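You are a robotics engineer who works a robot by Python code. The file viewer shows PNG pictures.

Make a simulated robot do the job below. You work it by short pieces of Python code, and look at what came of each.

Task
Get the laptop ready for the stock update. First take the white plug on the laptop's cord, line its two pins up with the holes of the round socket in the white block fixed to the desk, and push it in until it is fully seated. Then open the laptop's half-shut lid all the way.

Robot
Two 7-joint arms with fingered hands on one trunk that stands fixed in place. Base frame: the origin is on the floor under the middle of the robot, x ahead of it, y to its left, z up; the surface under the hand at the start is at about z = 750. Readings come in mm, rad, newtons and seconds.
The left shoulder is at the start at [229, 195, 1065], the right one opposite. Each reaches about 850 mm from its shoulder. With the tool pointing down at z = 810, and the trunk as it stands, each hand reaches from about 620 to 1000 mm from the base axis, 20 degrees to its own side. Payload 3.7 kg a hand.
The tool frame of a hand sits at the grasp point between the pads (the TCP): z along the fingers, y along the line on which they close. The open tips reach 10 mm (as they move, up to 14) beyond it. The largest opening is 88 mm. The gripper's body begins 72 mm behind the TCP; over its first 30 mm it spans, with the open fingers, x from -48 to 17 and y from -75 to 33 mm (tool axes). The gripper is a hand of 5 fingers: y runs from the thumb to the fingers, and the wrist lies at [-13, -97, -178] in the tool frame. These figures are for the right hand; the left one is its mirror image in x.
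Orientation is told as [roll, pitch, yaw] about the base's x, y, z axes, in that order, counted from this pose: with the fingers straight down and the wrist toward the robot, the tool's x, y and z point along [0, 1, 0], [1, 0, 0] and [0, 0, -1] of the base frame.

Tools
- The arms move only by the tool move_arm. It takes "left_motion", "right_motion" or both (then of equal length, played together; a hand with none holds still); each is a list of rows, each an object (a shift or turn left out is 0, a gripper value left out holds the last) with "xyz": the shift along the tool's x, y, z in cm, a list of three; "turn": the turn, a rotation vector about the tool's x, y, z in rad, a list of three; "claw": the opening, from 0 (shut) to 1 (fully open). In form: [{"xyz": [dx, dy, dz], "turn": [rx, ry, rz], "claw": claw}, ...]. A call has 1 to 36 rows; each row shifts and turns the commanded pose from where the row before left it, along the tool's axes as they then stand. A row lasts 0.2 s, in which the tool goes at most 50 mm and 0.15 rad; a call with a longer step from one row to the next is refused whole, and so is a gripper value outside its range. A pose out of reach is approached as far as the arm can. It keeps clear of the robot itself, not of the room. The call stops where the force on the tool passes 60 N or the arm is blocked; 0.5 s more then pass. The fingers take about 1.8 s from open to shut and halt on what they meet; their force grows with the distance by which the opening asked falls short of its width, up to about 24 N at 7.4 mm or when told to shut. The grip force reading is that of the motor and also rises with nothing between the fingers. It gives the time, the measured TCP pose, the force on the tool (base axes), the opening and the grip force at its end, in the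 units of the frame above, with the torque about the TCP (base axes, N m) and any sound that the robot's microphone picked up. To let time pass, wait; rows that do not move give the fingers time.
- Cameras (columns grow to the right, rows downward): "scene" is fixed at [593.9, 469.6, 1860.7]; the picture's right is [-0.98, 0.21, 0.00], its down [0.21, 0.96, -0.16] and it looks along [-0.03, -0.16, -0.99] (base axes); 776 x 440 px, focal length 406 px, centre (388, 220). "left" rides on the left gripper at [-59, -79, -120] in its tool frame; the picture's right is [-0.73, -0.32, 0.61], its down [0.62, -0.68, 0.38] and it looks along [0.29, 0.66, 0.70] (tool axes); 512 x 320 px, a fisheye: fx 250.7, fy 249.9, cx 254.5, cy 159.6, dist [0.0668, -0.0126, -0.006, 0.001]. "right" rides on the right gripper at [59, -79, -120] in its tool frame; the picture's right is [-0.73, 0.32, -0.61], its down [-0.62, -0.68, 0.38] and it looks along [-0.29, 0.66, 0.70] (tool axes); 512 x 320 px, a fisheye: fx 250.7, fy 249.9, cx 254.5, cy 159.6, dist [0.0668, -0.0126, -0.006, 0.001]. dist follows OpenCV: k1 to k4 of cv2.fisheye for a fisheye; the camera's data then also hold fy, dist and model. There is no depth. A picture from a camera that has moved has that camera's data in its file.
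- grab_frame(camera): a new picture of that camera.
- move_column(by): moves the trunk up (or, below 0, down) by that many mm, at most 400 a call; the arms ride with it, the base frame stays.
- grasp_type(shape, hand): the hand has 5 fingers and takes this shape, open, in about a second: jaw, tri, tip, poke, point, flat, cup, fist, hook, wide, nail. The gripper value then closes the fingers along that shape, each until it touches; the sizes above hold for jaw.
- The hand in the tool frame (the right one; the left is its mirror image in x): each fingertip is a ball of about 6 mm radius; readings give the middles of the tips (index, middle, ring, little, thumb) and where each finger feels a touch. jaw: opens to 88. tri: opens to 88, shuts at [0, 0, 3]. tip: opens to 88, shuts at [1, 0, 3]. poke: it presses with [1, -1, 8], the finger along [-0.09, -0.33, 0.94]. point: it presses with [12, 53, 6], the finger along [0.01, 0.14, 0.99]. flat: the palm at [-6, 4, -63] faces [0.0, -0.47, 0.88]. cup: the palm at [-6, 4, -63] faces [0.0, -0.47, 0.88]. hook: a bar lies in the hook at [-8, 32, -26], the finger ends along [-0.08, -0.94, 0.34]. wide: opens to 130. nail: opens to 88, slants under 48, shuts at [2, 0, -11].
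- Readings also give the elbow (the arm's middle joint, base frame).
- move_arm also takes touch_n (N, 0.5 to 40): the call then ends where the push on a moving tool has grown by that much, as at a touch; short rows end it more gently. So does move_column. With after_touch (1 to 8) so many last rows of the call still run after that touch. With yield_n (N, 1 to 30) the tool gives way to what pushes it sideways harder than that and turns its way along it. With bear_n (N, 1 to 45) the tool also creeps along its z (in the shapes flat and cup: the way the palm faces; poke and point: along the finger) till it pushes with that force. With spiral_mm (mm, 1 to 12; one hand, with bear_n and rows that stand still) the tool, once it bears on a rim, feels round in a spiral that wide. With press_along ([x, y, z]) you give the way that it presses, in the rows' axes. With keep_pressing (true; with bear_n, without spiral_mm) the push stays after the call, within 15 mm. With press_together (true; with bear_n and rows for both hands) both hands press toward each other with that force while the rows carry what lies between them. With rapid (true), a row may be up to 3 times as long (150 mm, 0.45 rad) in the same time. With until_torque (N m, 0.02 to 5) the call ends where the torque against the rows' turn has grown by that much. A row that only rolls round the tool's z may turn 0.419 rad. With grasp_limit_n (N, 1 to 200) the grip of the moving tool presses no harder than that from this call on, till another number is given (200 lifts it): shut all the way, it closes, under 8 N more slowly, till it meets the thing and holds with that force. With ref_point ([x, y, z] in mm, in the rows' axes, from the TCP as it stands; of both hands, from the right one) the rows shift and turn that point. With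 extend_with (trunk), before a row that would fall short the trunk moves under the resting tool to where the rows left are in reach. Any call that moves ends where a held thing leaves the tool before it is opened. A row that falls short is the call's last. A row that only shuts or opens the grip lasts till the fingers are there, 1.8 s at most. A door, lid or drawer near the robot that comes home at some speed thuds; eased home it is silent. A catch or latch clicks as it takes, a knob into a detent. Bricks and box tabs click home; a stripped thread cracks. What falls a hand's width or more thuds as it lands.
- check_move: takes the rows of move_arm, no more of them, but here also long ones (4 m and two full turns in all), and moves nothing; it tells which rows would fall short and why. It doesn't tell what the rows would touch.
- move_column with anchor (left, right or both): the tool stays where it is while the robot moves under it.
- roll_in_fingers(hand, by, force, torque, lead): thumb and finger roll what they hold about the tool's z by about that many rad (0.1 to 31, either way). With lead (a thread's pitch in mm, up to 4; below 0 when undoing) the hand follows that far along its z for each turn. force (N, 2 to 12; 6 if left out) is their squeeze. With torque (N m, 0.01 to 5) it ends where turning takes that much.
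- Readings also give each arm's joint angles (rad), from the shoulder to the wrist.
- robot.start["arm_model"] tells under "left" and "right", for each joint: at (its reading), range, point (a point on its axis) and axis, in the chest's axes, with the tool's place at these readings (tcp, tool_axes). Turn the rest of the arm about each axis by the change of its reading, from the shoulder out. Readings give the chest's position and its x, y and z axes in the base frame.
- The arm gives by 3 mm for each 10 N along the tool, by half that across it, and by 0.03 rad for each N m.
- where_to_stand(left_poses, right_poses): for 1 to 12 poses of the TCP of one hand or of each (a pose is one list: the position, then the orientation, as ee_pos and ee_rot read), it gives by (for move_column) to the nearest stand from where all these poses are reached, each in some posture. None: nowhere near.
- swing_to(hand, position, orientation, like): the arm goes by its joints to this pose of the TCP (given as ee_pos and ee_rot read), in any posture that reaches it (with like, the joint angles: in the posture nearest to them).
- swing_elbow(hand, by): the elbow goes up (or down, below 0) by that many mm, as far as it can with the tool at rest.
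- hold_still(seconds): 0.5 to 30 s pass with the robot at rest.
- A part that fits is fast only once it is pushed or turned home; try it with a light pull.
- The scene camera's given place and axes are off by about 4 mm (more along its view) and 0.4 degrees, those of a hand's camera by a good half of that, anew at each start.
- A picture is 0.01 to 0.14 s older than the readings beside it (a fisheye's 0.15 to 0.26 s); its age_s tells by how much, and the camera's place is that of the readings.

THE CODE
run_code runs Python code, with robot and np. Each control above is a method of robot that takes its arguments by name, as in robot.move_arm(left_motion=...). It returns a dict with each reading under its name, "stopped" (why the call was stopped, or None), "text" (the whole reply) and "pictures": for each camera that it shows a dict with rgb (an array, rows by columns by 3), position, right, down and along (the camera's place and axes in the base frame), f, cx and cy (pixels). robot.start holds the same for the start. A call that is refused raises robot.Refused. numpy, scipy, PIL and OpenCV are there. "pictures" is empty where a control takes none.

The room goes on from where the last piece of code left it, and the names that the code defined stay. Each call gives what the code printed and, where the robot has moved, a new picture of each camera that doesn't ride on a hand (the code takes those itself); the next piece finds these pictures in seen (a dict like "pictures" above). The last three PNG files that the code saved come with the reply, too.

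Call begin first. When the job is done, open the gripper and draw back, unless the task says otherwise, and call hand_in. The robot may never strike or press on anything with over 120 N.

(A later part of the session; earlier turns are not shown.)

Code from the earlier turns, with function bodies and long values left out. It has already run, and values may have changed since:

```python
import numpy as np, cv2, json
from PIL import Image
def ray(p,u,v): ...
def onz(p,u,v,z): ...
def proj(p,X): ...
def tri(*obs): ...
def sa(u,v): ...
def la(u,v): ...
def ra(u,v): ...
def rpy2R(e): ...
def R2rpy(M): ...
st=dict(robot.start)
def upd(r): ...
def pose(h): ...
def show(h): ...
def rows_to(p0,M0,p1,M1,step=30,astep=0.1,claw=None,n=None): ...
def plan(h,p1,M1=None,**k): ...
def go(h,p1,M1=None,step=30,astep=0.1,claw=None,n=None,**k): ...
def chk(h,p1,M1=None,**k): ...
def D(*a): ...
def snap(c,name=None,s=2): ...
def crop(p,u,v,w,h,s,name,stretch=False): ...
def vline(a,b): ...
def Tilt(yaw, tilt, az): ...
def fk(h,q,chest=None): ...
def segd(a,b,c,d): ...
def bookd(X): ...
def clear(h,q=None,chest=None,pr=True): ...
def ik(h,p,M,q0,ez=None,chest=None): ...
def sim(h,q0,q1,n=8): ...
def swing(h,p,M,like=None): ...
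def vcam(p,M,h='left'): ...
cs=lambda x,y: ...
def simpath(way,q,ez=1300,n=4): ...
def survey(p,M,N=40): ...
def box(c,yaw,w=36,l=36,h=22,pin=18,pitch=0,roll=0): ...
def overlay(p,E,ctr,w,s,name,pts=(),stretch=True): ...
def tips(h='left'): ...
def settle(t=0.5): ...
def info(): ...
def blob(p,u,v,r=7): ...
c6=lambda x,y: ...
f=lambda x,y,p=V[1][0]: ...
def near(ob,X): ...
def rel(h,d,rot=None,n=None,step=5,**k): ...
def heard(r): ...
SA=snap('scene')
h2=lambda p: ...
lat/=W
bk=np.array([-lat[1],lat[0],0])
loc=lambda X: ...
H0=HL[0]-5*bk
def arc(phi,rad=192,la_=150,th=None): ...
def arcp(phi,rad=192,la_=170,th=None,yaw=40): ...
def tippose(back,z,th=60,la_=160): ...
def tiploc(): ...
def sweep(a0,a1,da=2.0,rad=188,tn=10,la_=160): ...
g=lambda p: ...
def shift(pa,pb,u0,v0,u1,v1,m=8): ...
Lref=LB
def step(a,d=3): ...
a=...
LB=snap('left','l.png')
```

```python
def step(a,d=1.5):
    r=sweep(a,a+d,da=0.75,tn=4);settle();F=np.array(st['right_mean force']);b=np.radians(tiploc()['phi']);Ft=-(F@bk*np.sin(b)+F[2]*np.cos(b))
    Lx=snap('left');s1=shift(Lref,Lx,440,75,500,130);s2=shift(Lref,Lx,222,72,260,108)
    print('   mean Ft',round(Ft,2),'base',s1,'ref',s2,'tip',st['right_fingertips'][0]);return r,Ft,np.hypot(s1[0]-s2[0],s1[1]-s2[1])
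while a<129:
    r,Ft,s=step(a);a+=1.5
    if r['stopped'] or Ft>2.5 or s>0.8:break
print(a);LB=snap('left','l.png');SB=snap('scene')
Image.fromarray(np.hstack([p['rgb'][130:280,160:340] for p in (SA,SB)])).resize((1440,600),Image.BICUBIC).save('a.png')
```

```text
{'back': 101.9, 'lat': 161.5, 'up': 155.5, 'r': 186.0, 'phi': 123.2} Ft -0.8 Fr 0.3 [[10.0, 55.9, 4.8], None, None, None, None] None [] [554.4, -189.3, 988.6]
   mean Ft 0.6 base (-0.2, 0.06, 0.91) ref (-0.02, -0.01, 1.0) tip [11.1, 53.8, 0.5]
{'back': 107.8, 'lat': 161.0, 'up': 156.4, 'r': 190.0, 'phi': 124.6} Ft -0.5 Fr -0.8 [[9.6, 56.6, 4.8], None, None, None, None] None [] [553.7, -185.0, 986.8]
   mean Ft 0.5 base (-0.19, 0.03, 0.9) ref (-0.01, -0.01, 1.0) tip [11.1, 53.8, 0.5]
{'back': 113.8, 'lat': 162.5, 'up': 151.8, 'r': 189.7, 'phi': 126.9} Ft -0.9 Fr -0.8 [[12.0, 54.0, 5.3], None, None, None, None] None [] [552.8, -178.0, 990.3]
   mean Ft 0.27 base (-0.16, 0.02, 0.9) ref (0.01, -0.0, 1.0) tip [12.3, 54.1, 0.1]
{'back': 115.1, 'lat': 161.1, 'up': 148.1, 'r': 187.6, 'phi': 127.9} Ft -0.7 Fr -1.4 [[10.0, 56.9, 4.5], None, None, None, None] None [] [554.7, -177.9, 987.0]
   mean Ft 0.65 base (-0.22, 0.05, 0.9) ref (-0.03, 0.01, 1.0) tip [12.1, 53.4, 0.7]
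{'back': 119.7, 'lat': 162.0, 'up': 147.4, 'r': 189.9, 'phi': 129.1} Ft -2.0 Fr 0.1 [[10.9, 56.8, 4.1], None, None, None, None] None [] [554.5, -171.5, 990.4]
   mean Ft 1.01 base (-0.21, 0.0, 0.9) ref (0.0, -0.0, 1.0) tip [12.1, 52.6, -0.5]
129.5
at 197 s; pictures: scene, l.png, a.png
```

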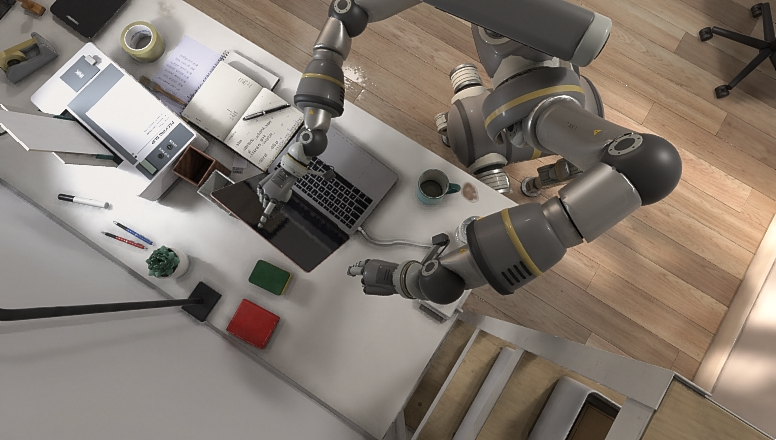

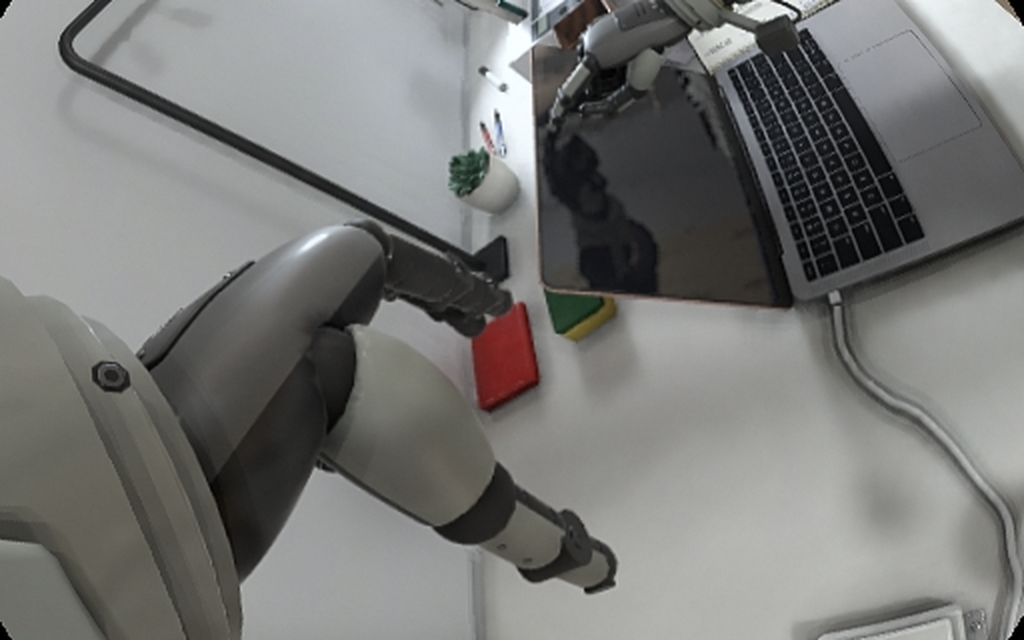

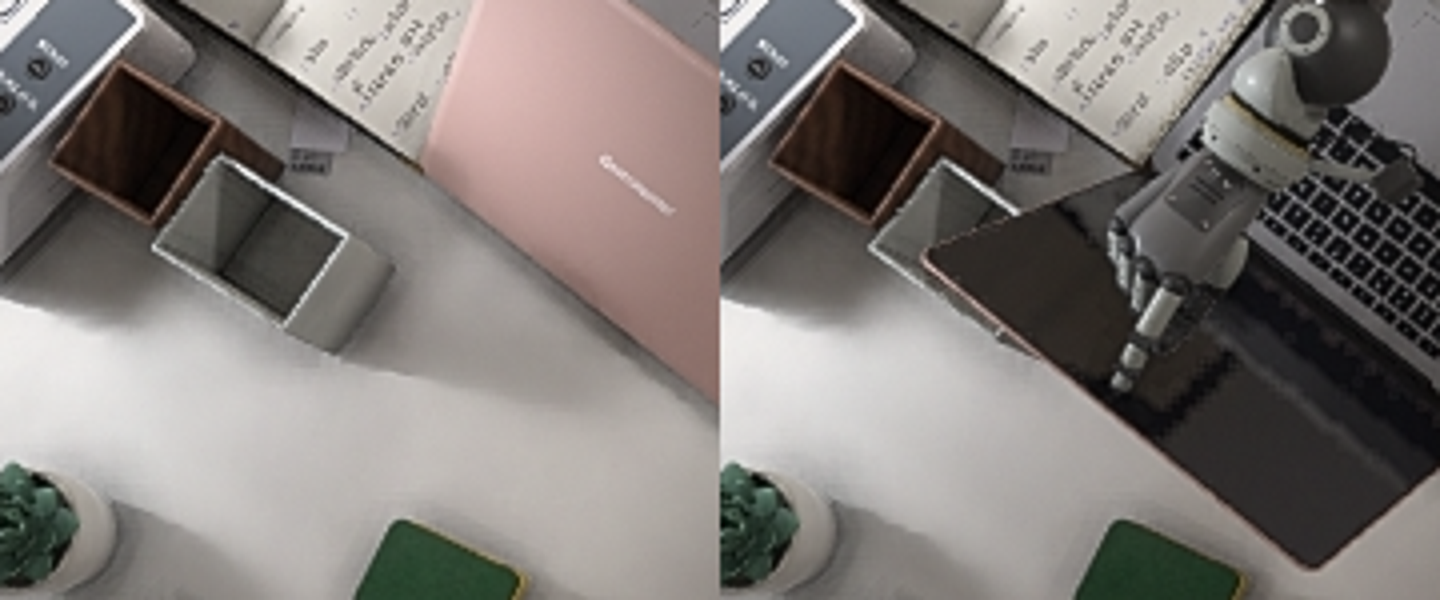

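```python
def hold_shift():
    Sx=snap('scene');return shift(SA,Sx,195,168,226,189,5),Sx
print(hold_shift()[0])
for i in range(4):
    r,Ft,s=step(a,1.0);a+=1.0;hs,SB=hold_shift();print('   holder',hs)
    if r['stopped'] or Ft>3 or s>0.8:break
print(a);LB=snap('left','l.png')
Image.fromarray(np.hstack([p['rgb'][140:240,170:280] for p in (SA,SB)])).resize((1540,700),Image.BICUBIC).save('a.png')
```

```text
(-0.26, 0.93, 0.88)
{'back': 120.8, 'lat': 161.1, 'up': 146.0, 'r': 189.5, 'phi': 129.6} Ft -0.4 Fr -1.0 [[11.3, 55.6, 5.5], None, None, None, None] None [] [553.3, -167.3, 986.1]
   mean Ft 1.0 base (-0.21, -0.02, 0.89) ref (-0.03, -0.02, 0.99) tip [10.6, 53.7, -0.6]
   holder (-0.47, 1.17, 0.84)
{'back': 125.1, 'lat': 160.5, 'up': 141.2, 'r': 188.7, 'phi': 131.5} Ft -2.0 Fr 0.5 [[11.5, 54.9, 4.5], None, None, None, None] None [] [548.2, -166.3, 985.8]
   mean Ft 1.0 base (-0.21, -0.0, 0.89) ref (-0.02, 0.0, 1.0) tip [11.7, 52.2, 0.1]
   holder (-0.71, 1.25, 0.82)
{'back': 124.7, 'lat': 160.3, 'up': 140.0, 'r': 187.4, 'phi': 131.7} Ft -1.8 Fr 0.9 [[11.2, 55.6, 3.0], None, None, None, None] None [] [550.9, -158.7, 984.0]
   mean Ft 1.26 base (-0.23, 0.03, 0.89) ref (-0.01, 0.01, 1.0) tip [12.2, 52.7, 0.3]
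   holder (-0.8, 1.31, 0.82)
{'back': 128.5, 'lat': 161.8, 'up': 136.3, 'r': 187.3, 'phi': 133.3} Ft -3.3 Fr -0.7 [[11.1, 55.6, 5.0], None, None, None, None] None [] [553.5, -157.9, 979.4]
   mean Ft 2.79 base (-0.81, -0.7, 0.88) ref (-0.01, 0.05, 0.99) tip [11.0, 52.4, 0.2]
   holder (-1.44, 2.75, 0.76)
133.5
at 206 s; pictures: scene, l.png, a.png
```

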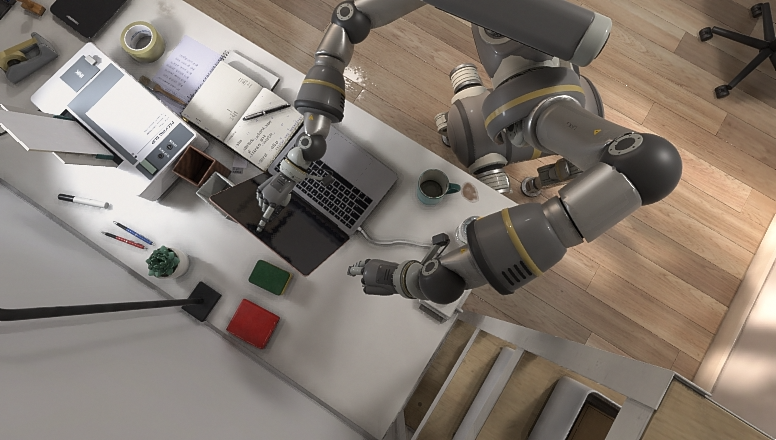

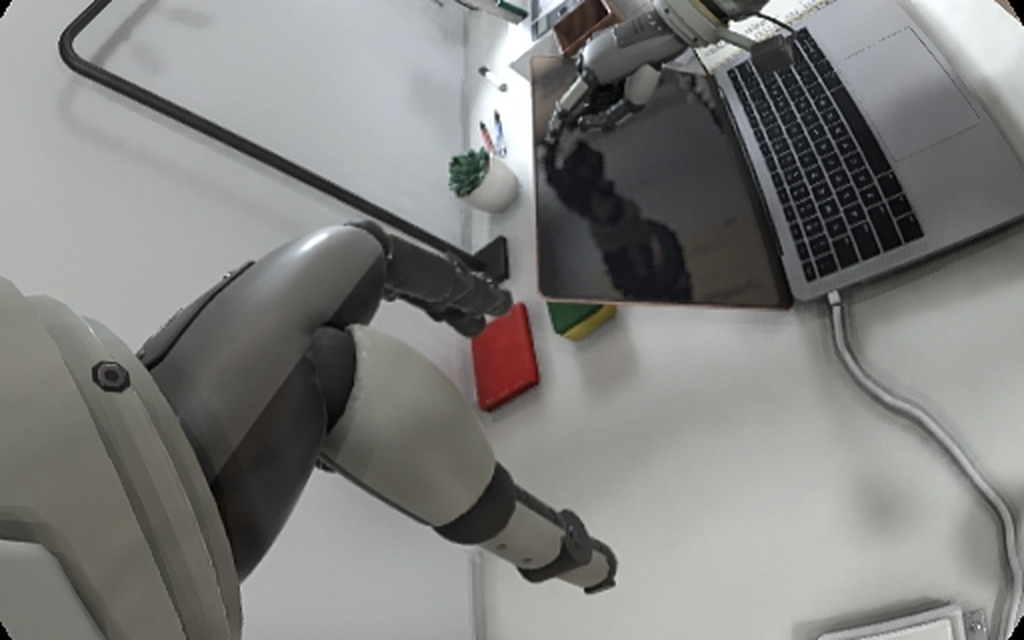

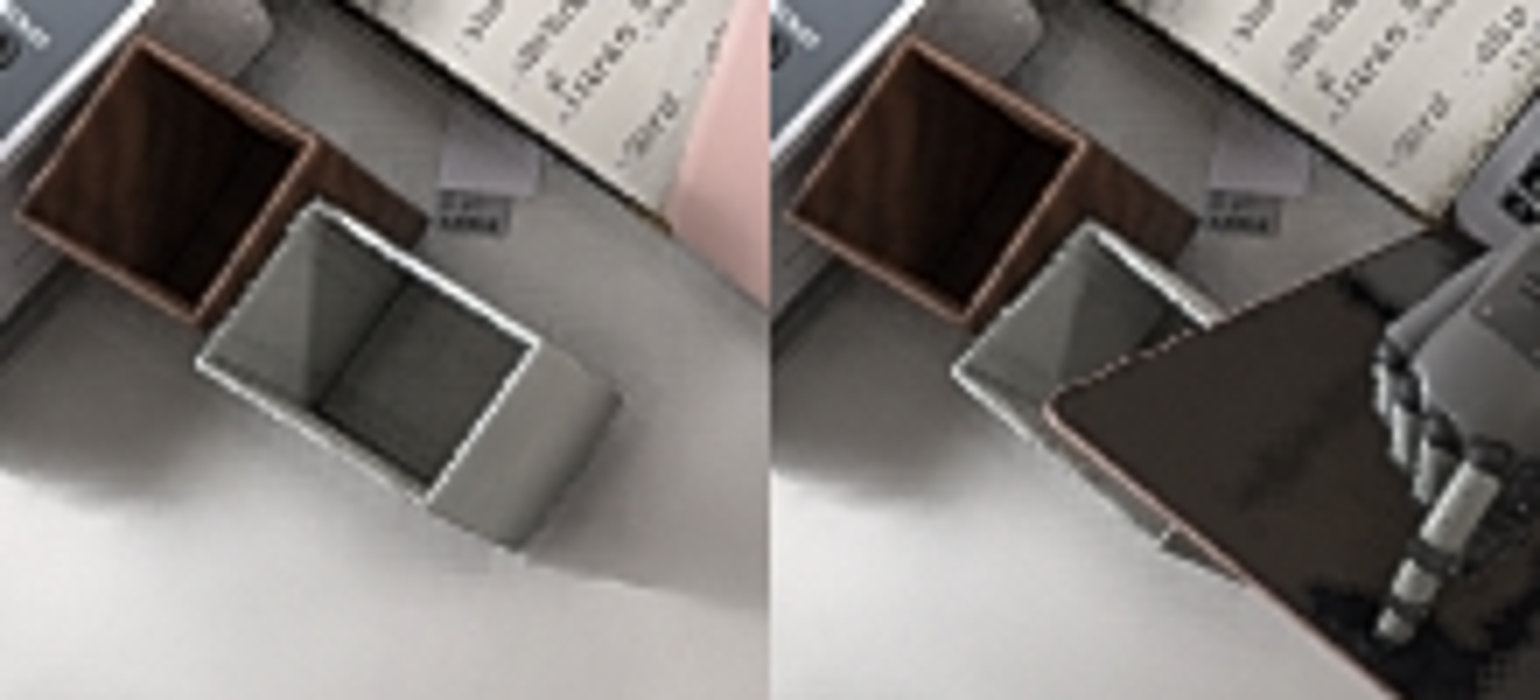

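```python
Lstop=LB
for i in range(3):
    r,Ft,s=step(a,-1.0);a-=1.0
r,Ft,s=step(a,-4.0);a-=4
LB=snap('left','l.png');print(hold_shift()[0])
def lidangle(p,u,v):
    o,d=ray(p,u,v);t=((H0-2*lat-o)@lat)/(d@lat);X=o+t*d-H0;return round(float(np.degrees(np.arctan2(X[2],-X@bk))),1),round(float(np.hypot(X[2],X@bk)),1)
Image.fromarray(np.vstack([p['rgb'][100:170,255:512] for p in (Lstop,LB)])).resize((1285,700),Image.BICUBIC).save('a.png')
```

```text
{'back': 126.6, 'lat': 160.4, 'up': 139.2, 'r': 188.2, 'phi': 132.3} Ft -2.6 Fr -1.2 [[11.3, 56.3, 5.1], None, None, None, None] None [] [549.9, -161.2, 986.4]
   mean Ft 2.93 base (-0.45, -0.13, 0.89) ref (-0.01, 0.04, 1.0) tip [12.6, 52.8, 1.4]
{'back': 126.6, 'lat': 160.2, 'up': 140.8, 'r': 189.3, 'phi': 132.0} Ft -0.3 Fr 0.1 None None [] [553.7, -164.4, 992.7]
   mean Ft -0.18 base (-0.17, 0.02, 0.9) ref (0.0, 0.05, 0.99) tip [11.6, 53.3, -0.3]
{'back': 121.1, 'lat': 160.5, 'up': 144.1, 'r': 188.2, 'phi': 130.0} Ft 0.3 Fr 0.1 None None [] [552.1, -171.3, 990.0]
   mean Ft 0.09 base (-0.17, -0.04, 0.9) ref (0.0, -0.02, 1.0) tip [11.6, 53.3, -0.3]
{'back': 111.0, 'lat': 160.0, 'up': 152.4, 'r': 188.6, 'phi': 126.1} Ft 0.6 Fr 0.2 None None [] [554.5, -179.5, 988.8]
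   mean Ft 0.07 base (-0.19, 0.01, 0.9) ref (-0.0, -0.0, 1.0) tip [11.6, 53.3, -0.3]
(-1.44, 2.74, 0.76)
at 215 s; pictures: scene, l.png, a.png
```

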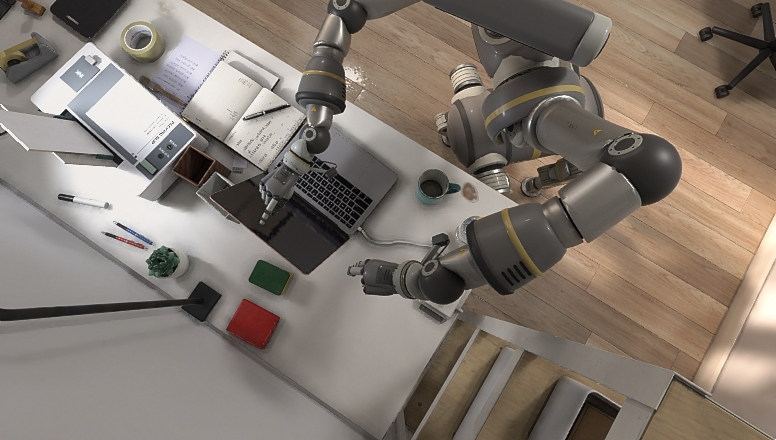

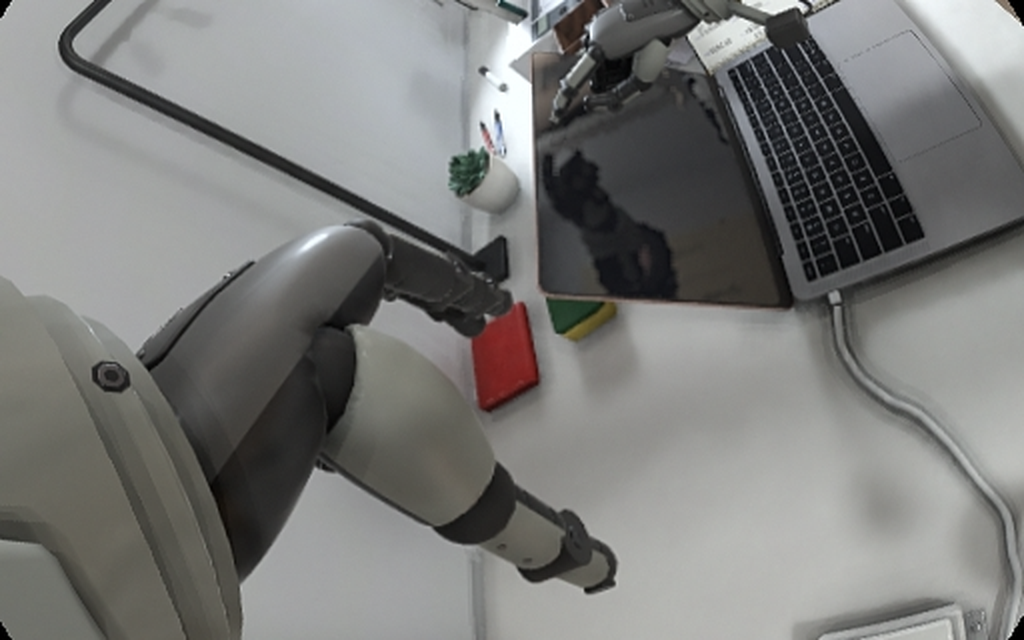

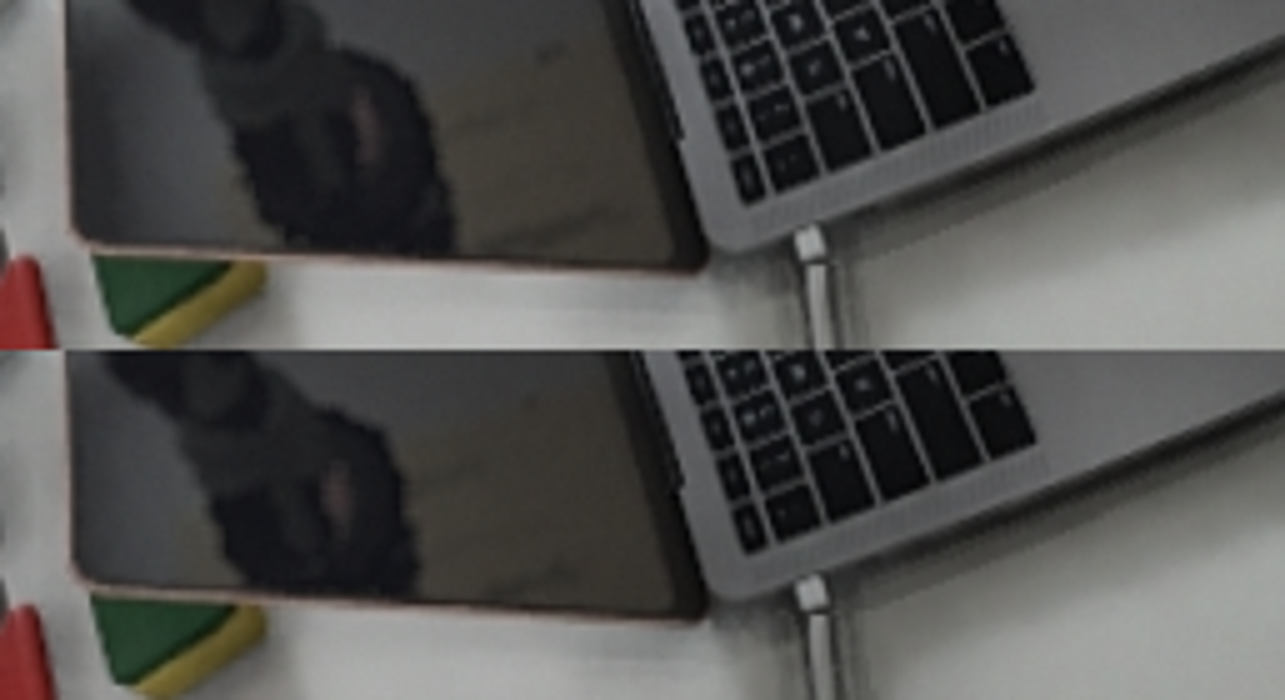

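```python
print(lidangle(LB,269.5,146.5))
for p,M in [tippose(40,990,45),tippose(-120,1050,45,230)]:
    chk('right',p,M);r=go('right',p,M,step=20,touch_n=6);print(heard(r),st['right_joint angles'])
    if r['stopped']:break
r=upd(robot.grasp_type(shape='jaw',hand='right'));show('right');print(heard(r))
q=np.array(st['left_joint angles'])
for p,M in [([560,400,1080],Tilt(-25,8,45)),([570,380,1090],Tilt(0,0,45)),([560,380,1100],Tilt(15,0,45))]:
    qq,e=ik('left',p,M,q);print(round(e,1),qq.round(2),clear('left',qq,pr=False),proj(vcam(p,M),[457,516,800]).round())
```

```text
(132.2, 206.5)
every row is in reach
right fingertips at the last pose, as now bent (base frame): [[799.0, 213.0, 991.0], [754.0, 149.0, 983.0], [759.0, 136.0, 985.0], [764.0, 127.0, 988.0], [770.0, 193.0, 988.0]]
right t 221.3 stopped None pos [778.4, 180.3, 953.6] rot [  0.6 -44.9  40. ] F [0.4, 0.0, 0.1] T [0.01, -0.01, -0.01] gap 80.5 gf 0.1 elbow [556.5, -251.0, 1028.9]
[] [2.115, 0.264, -1.593, 1.658, 0.056, -0.695, 1.475]
every row is in reach
right fingertips at the last pose, as now bent (base frame): [[720.0, 58.0, 1052.0], [675.0, -6.0, 1044.0], [680.0, -19.0, 1045.0], [684.0, -28.0, 1048.0], [691.0, 37.0, 1049.0]]
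right t 229.2 stopped None pos [697.6, 23.8, 1015.0] rot [ -0.2 -45.1  40.2] F [-0.3, 0.0, -0.3] T [-0.01, -0.04, 0.0] gap 80.5 gf 0.1 elbow [482.6, -410.7, 1074.1]
[] [2.26, 0.791, -1.583, 2.22, 0.223, -0.742, 1.424]
right t 230.2 stopped None pos [697.9, 24.0, 1014.5] rot [ -0.2 -45.1  40. ] F [0.4, 0.1, 0.5] T [0.03, -0.03, 0.0] gap 79.3 gf 0.2 elbow [482.6, -410.7, 1074.1]
[]
0.0 [ 0.99  2.57 -0.48  2.06 -0.28  0.61  2.3 ] {'book': 162, 'bottle': 232, 'elbow': array([ 165.,  388., 1331.]), 'wrist': array([ 460.,  435., 1253.])} [404. 346.]
14.5 [ 0.96  2.57 -0.37  2.06 -0.54  0.62  3.  ] {'book': 182, 'bottle': 245, 'elbow': array([ 174.,  386., 1335.]), 'wrist': array([ 474.,  410., 1266.])} [329. 350.]
56.1 [ 1.    2.57 -0.45  2.03 -0.45  0.63  3.  ] {'book': 164, 'bottle': 243, 'elbow': array([ 163.,  388., 1331.]), 'wrist': array([ 461.,  433., 1268.])} [308. 327.]
at 230 s; pictures: scene
```

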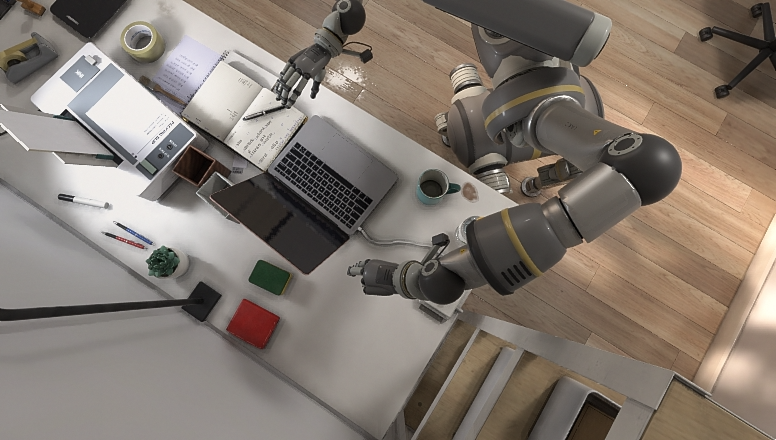

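```python
p,M=[520,425,1090],Tilt(-20,0,45)
qq,e=ik('left',p,M,np.array(st['left_joint angles']));c=clear('left',qq,pr=False);print(round(e,1),qq.round(2),c,proj(vcam(p,M),[457,516,800]).round())
if e<1 and c['book']>110 and 'every row' in chk('left',p,M)['text']:
    r=go('left',p,M,step=15,touch_n=6);info();print(heard(r))
settle(2);LF=snap('left','l.png');SF=snap('scene')
u,v=proj(LF,[457,515.7,800]);crop(LF,int(u),int(v),100,100,8,'a.png',True);show('left');show('right')
```

```text
0.0 [ 1.08  2.57 -0.58  2.   -0.27  0.8   2.36] {'book': 129, 'bottle': 209, 'elbow': array([ 140.,  391., 1323.]), 'wrist': array([ 433.,  470., 1268.])} [362. 319.]
every row is in reach
left fingertips at the last pose, as now bent (base frame): [[563.0, 402.0, 1087.0], [569.0, 415.0, 1087.0], [522.0, 448.0, 1136.0], [524.0, 457.0, 1141.0], [473.0, 443.0, 1088.0]]
left t 237.0 stopped None pos [519.0, 425.0, 1087.9] rot [  0.1  -0.1 -20.1] F [-0.1, 0.8, -0.2] T [-0.01, -0.01, -0.05] gap 81.7 gf 0.0 elbow [138.6, 390.6, 1323.8]
   q [1.087, 2.56, -0.583, 1.998, -0.276, 0.801, 2.36] {'book': 128, 'bottle': 207, 'elbow': array([ 139.,  391., 1320.]), 'wrist': array([ 432.,  470., 1266.])}
[]
a.png origin 313 220 scale 8
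left t 239.1 stopped None pos [519.2, 425.1, 1088.1] rot [  0.1  -0.2 -20.1] F [0.4, 0.0, -0.3] T [-0.02, 0.02, -0.01] gap 81.7 gf 0.0 elbow [138.6, 390.6, 1323.8]
right t 239.1 stopped None pos [699.4, 24.2, 1013.6] rot [ -0.2 -45.1  40. ] F [-0.1, 0.4, 0.0] T [0.02, 0.0, 0.03] gap 87.9 gf 0.0 elbow [482.9, -413.4, 1073.4]
at 240 s; pictures: scene, l.png, a.png
```

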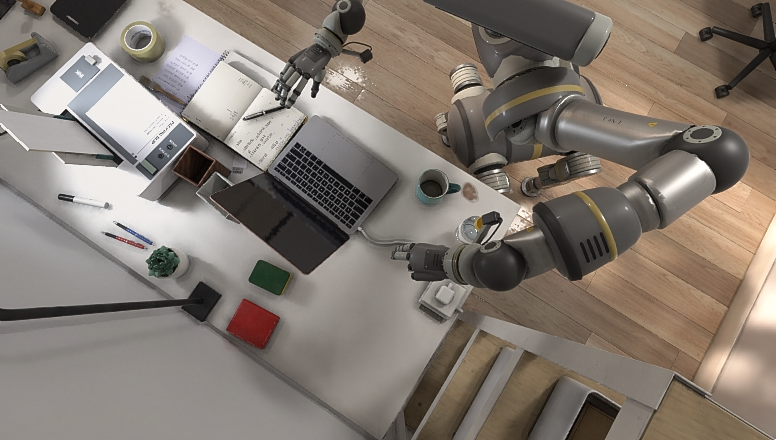

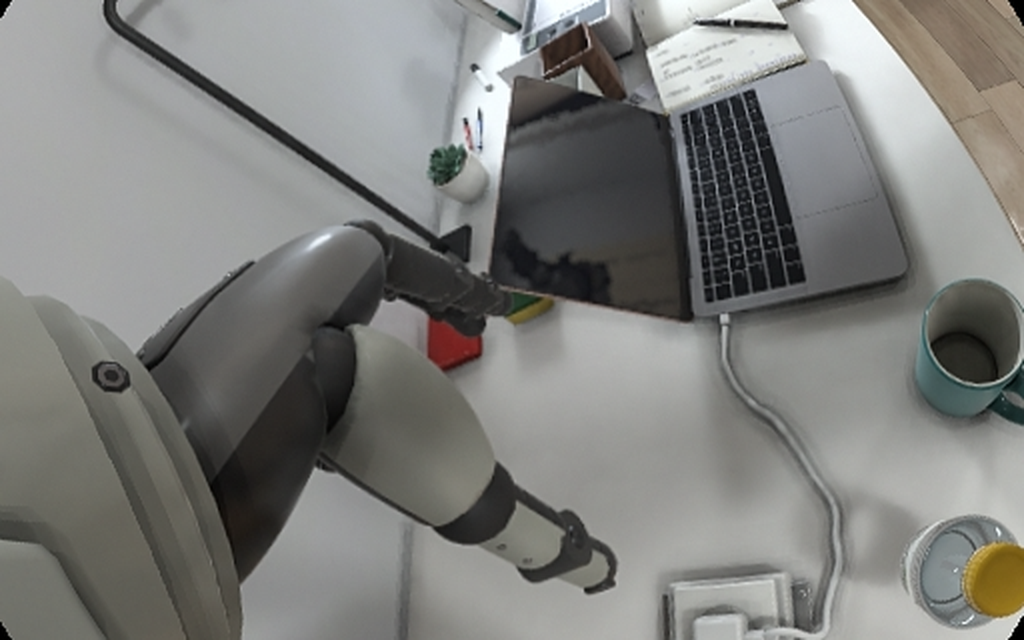

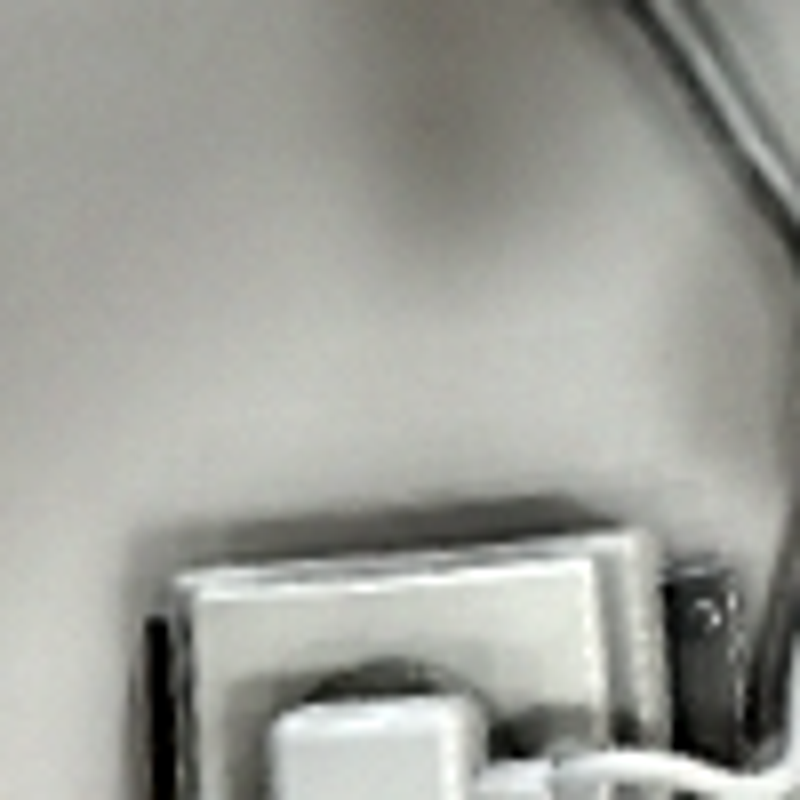

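Request:
hand_in()

```text
Handed in.
```

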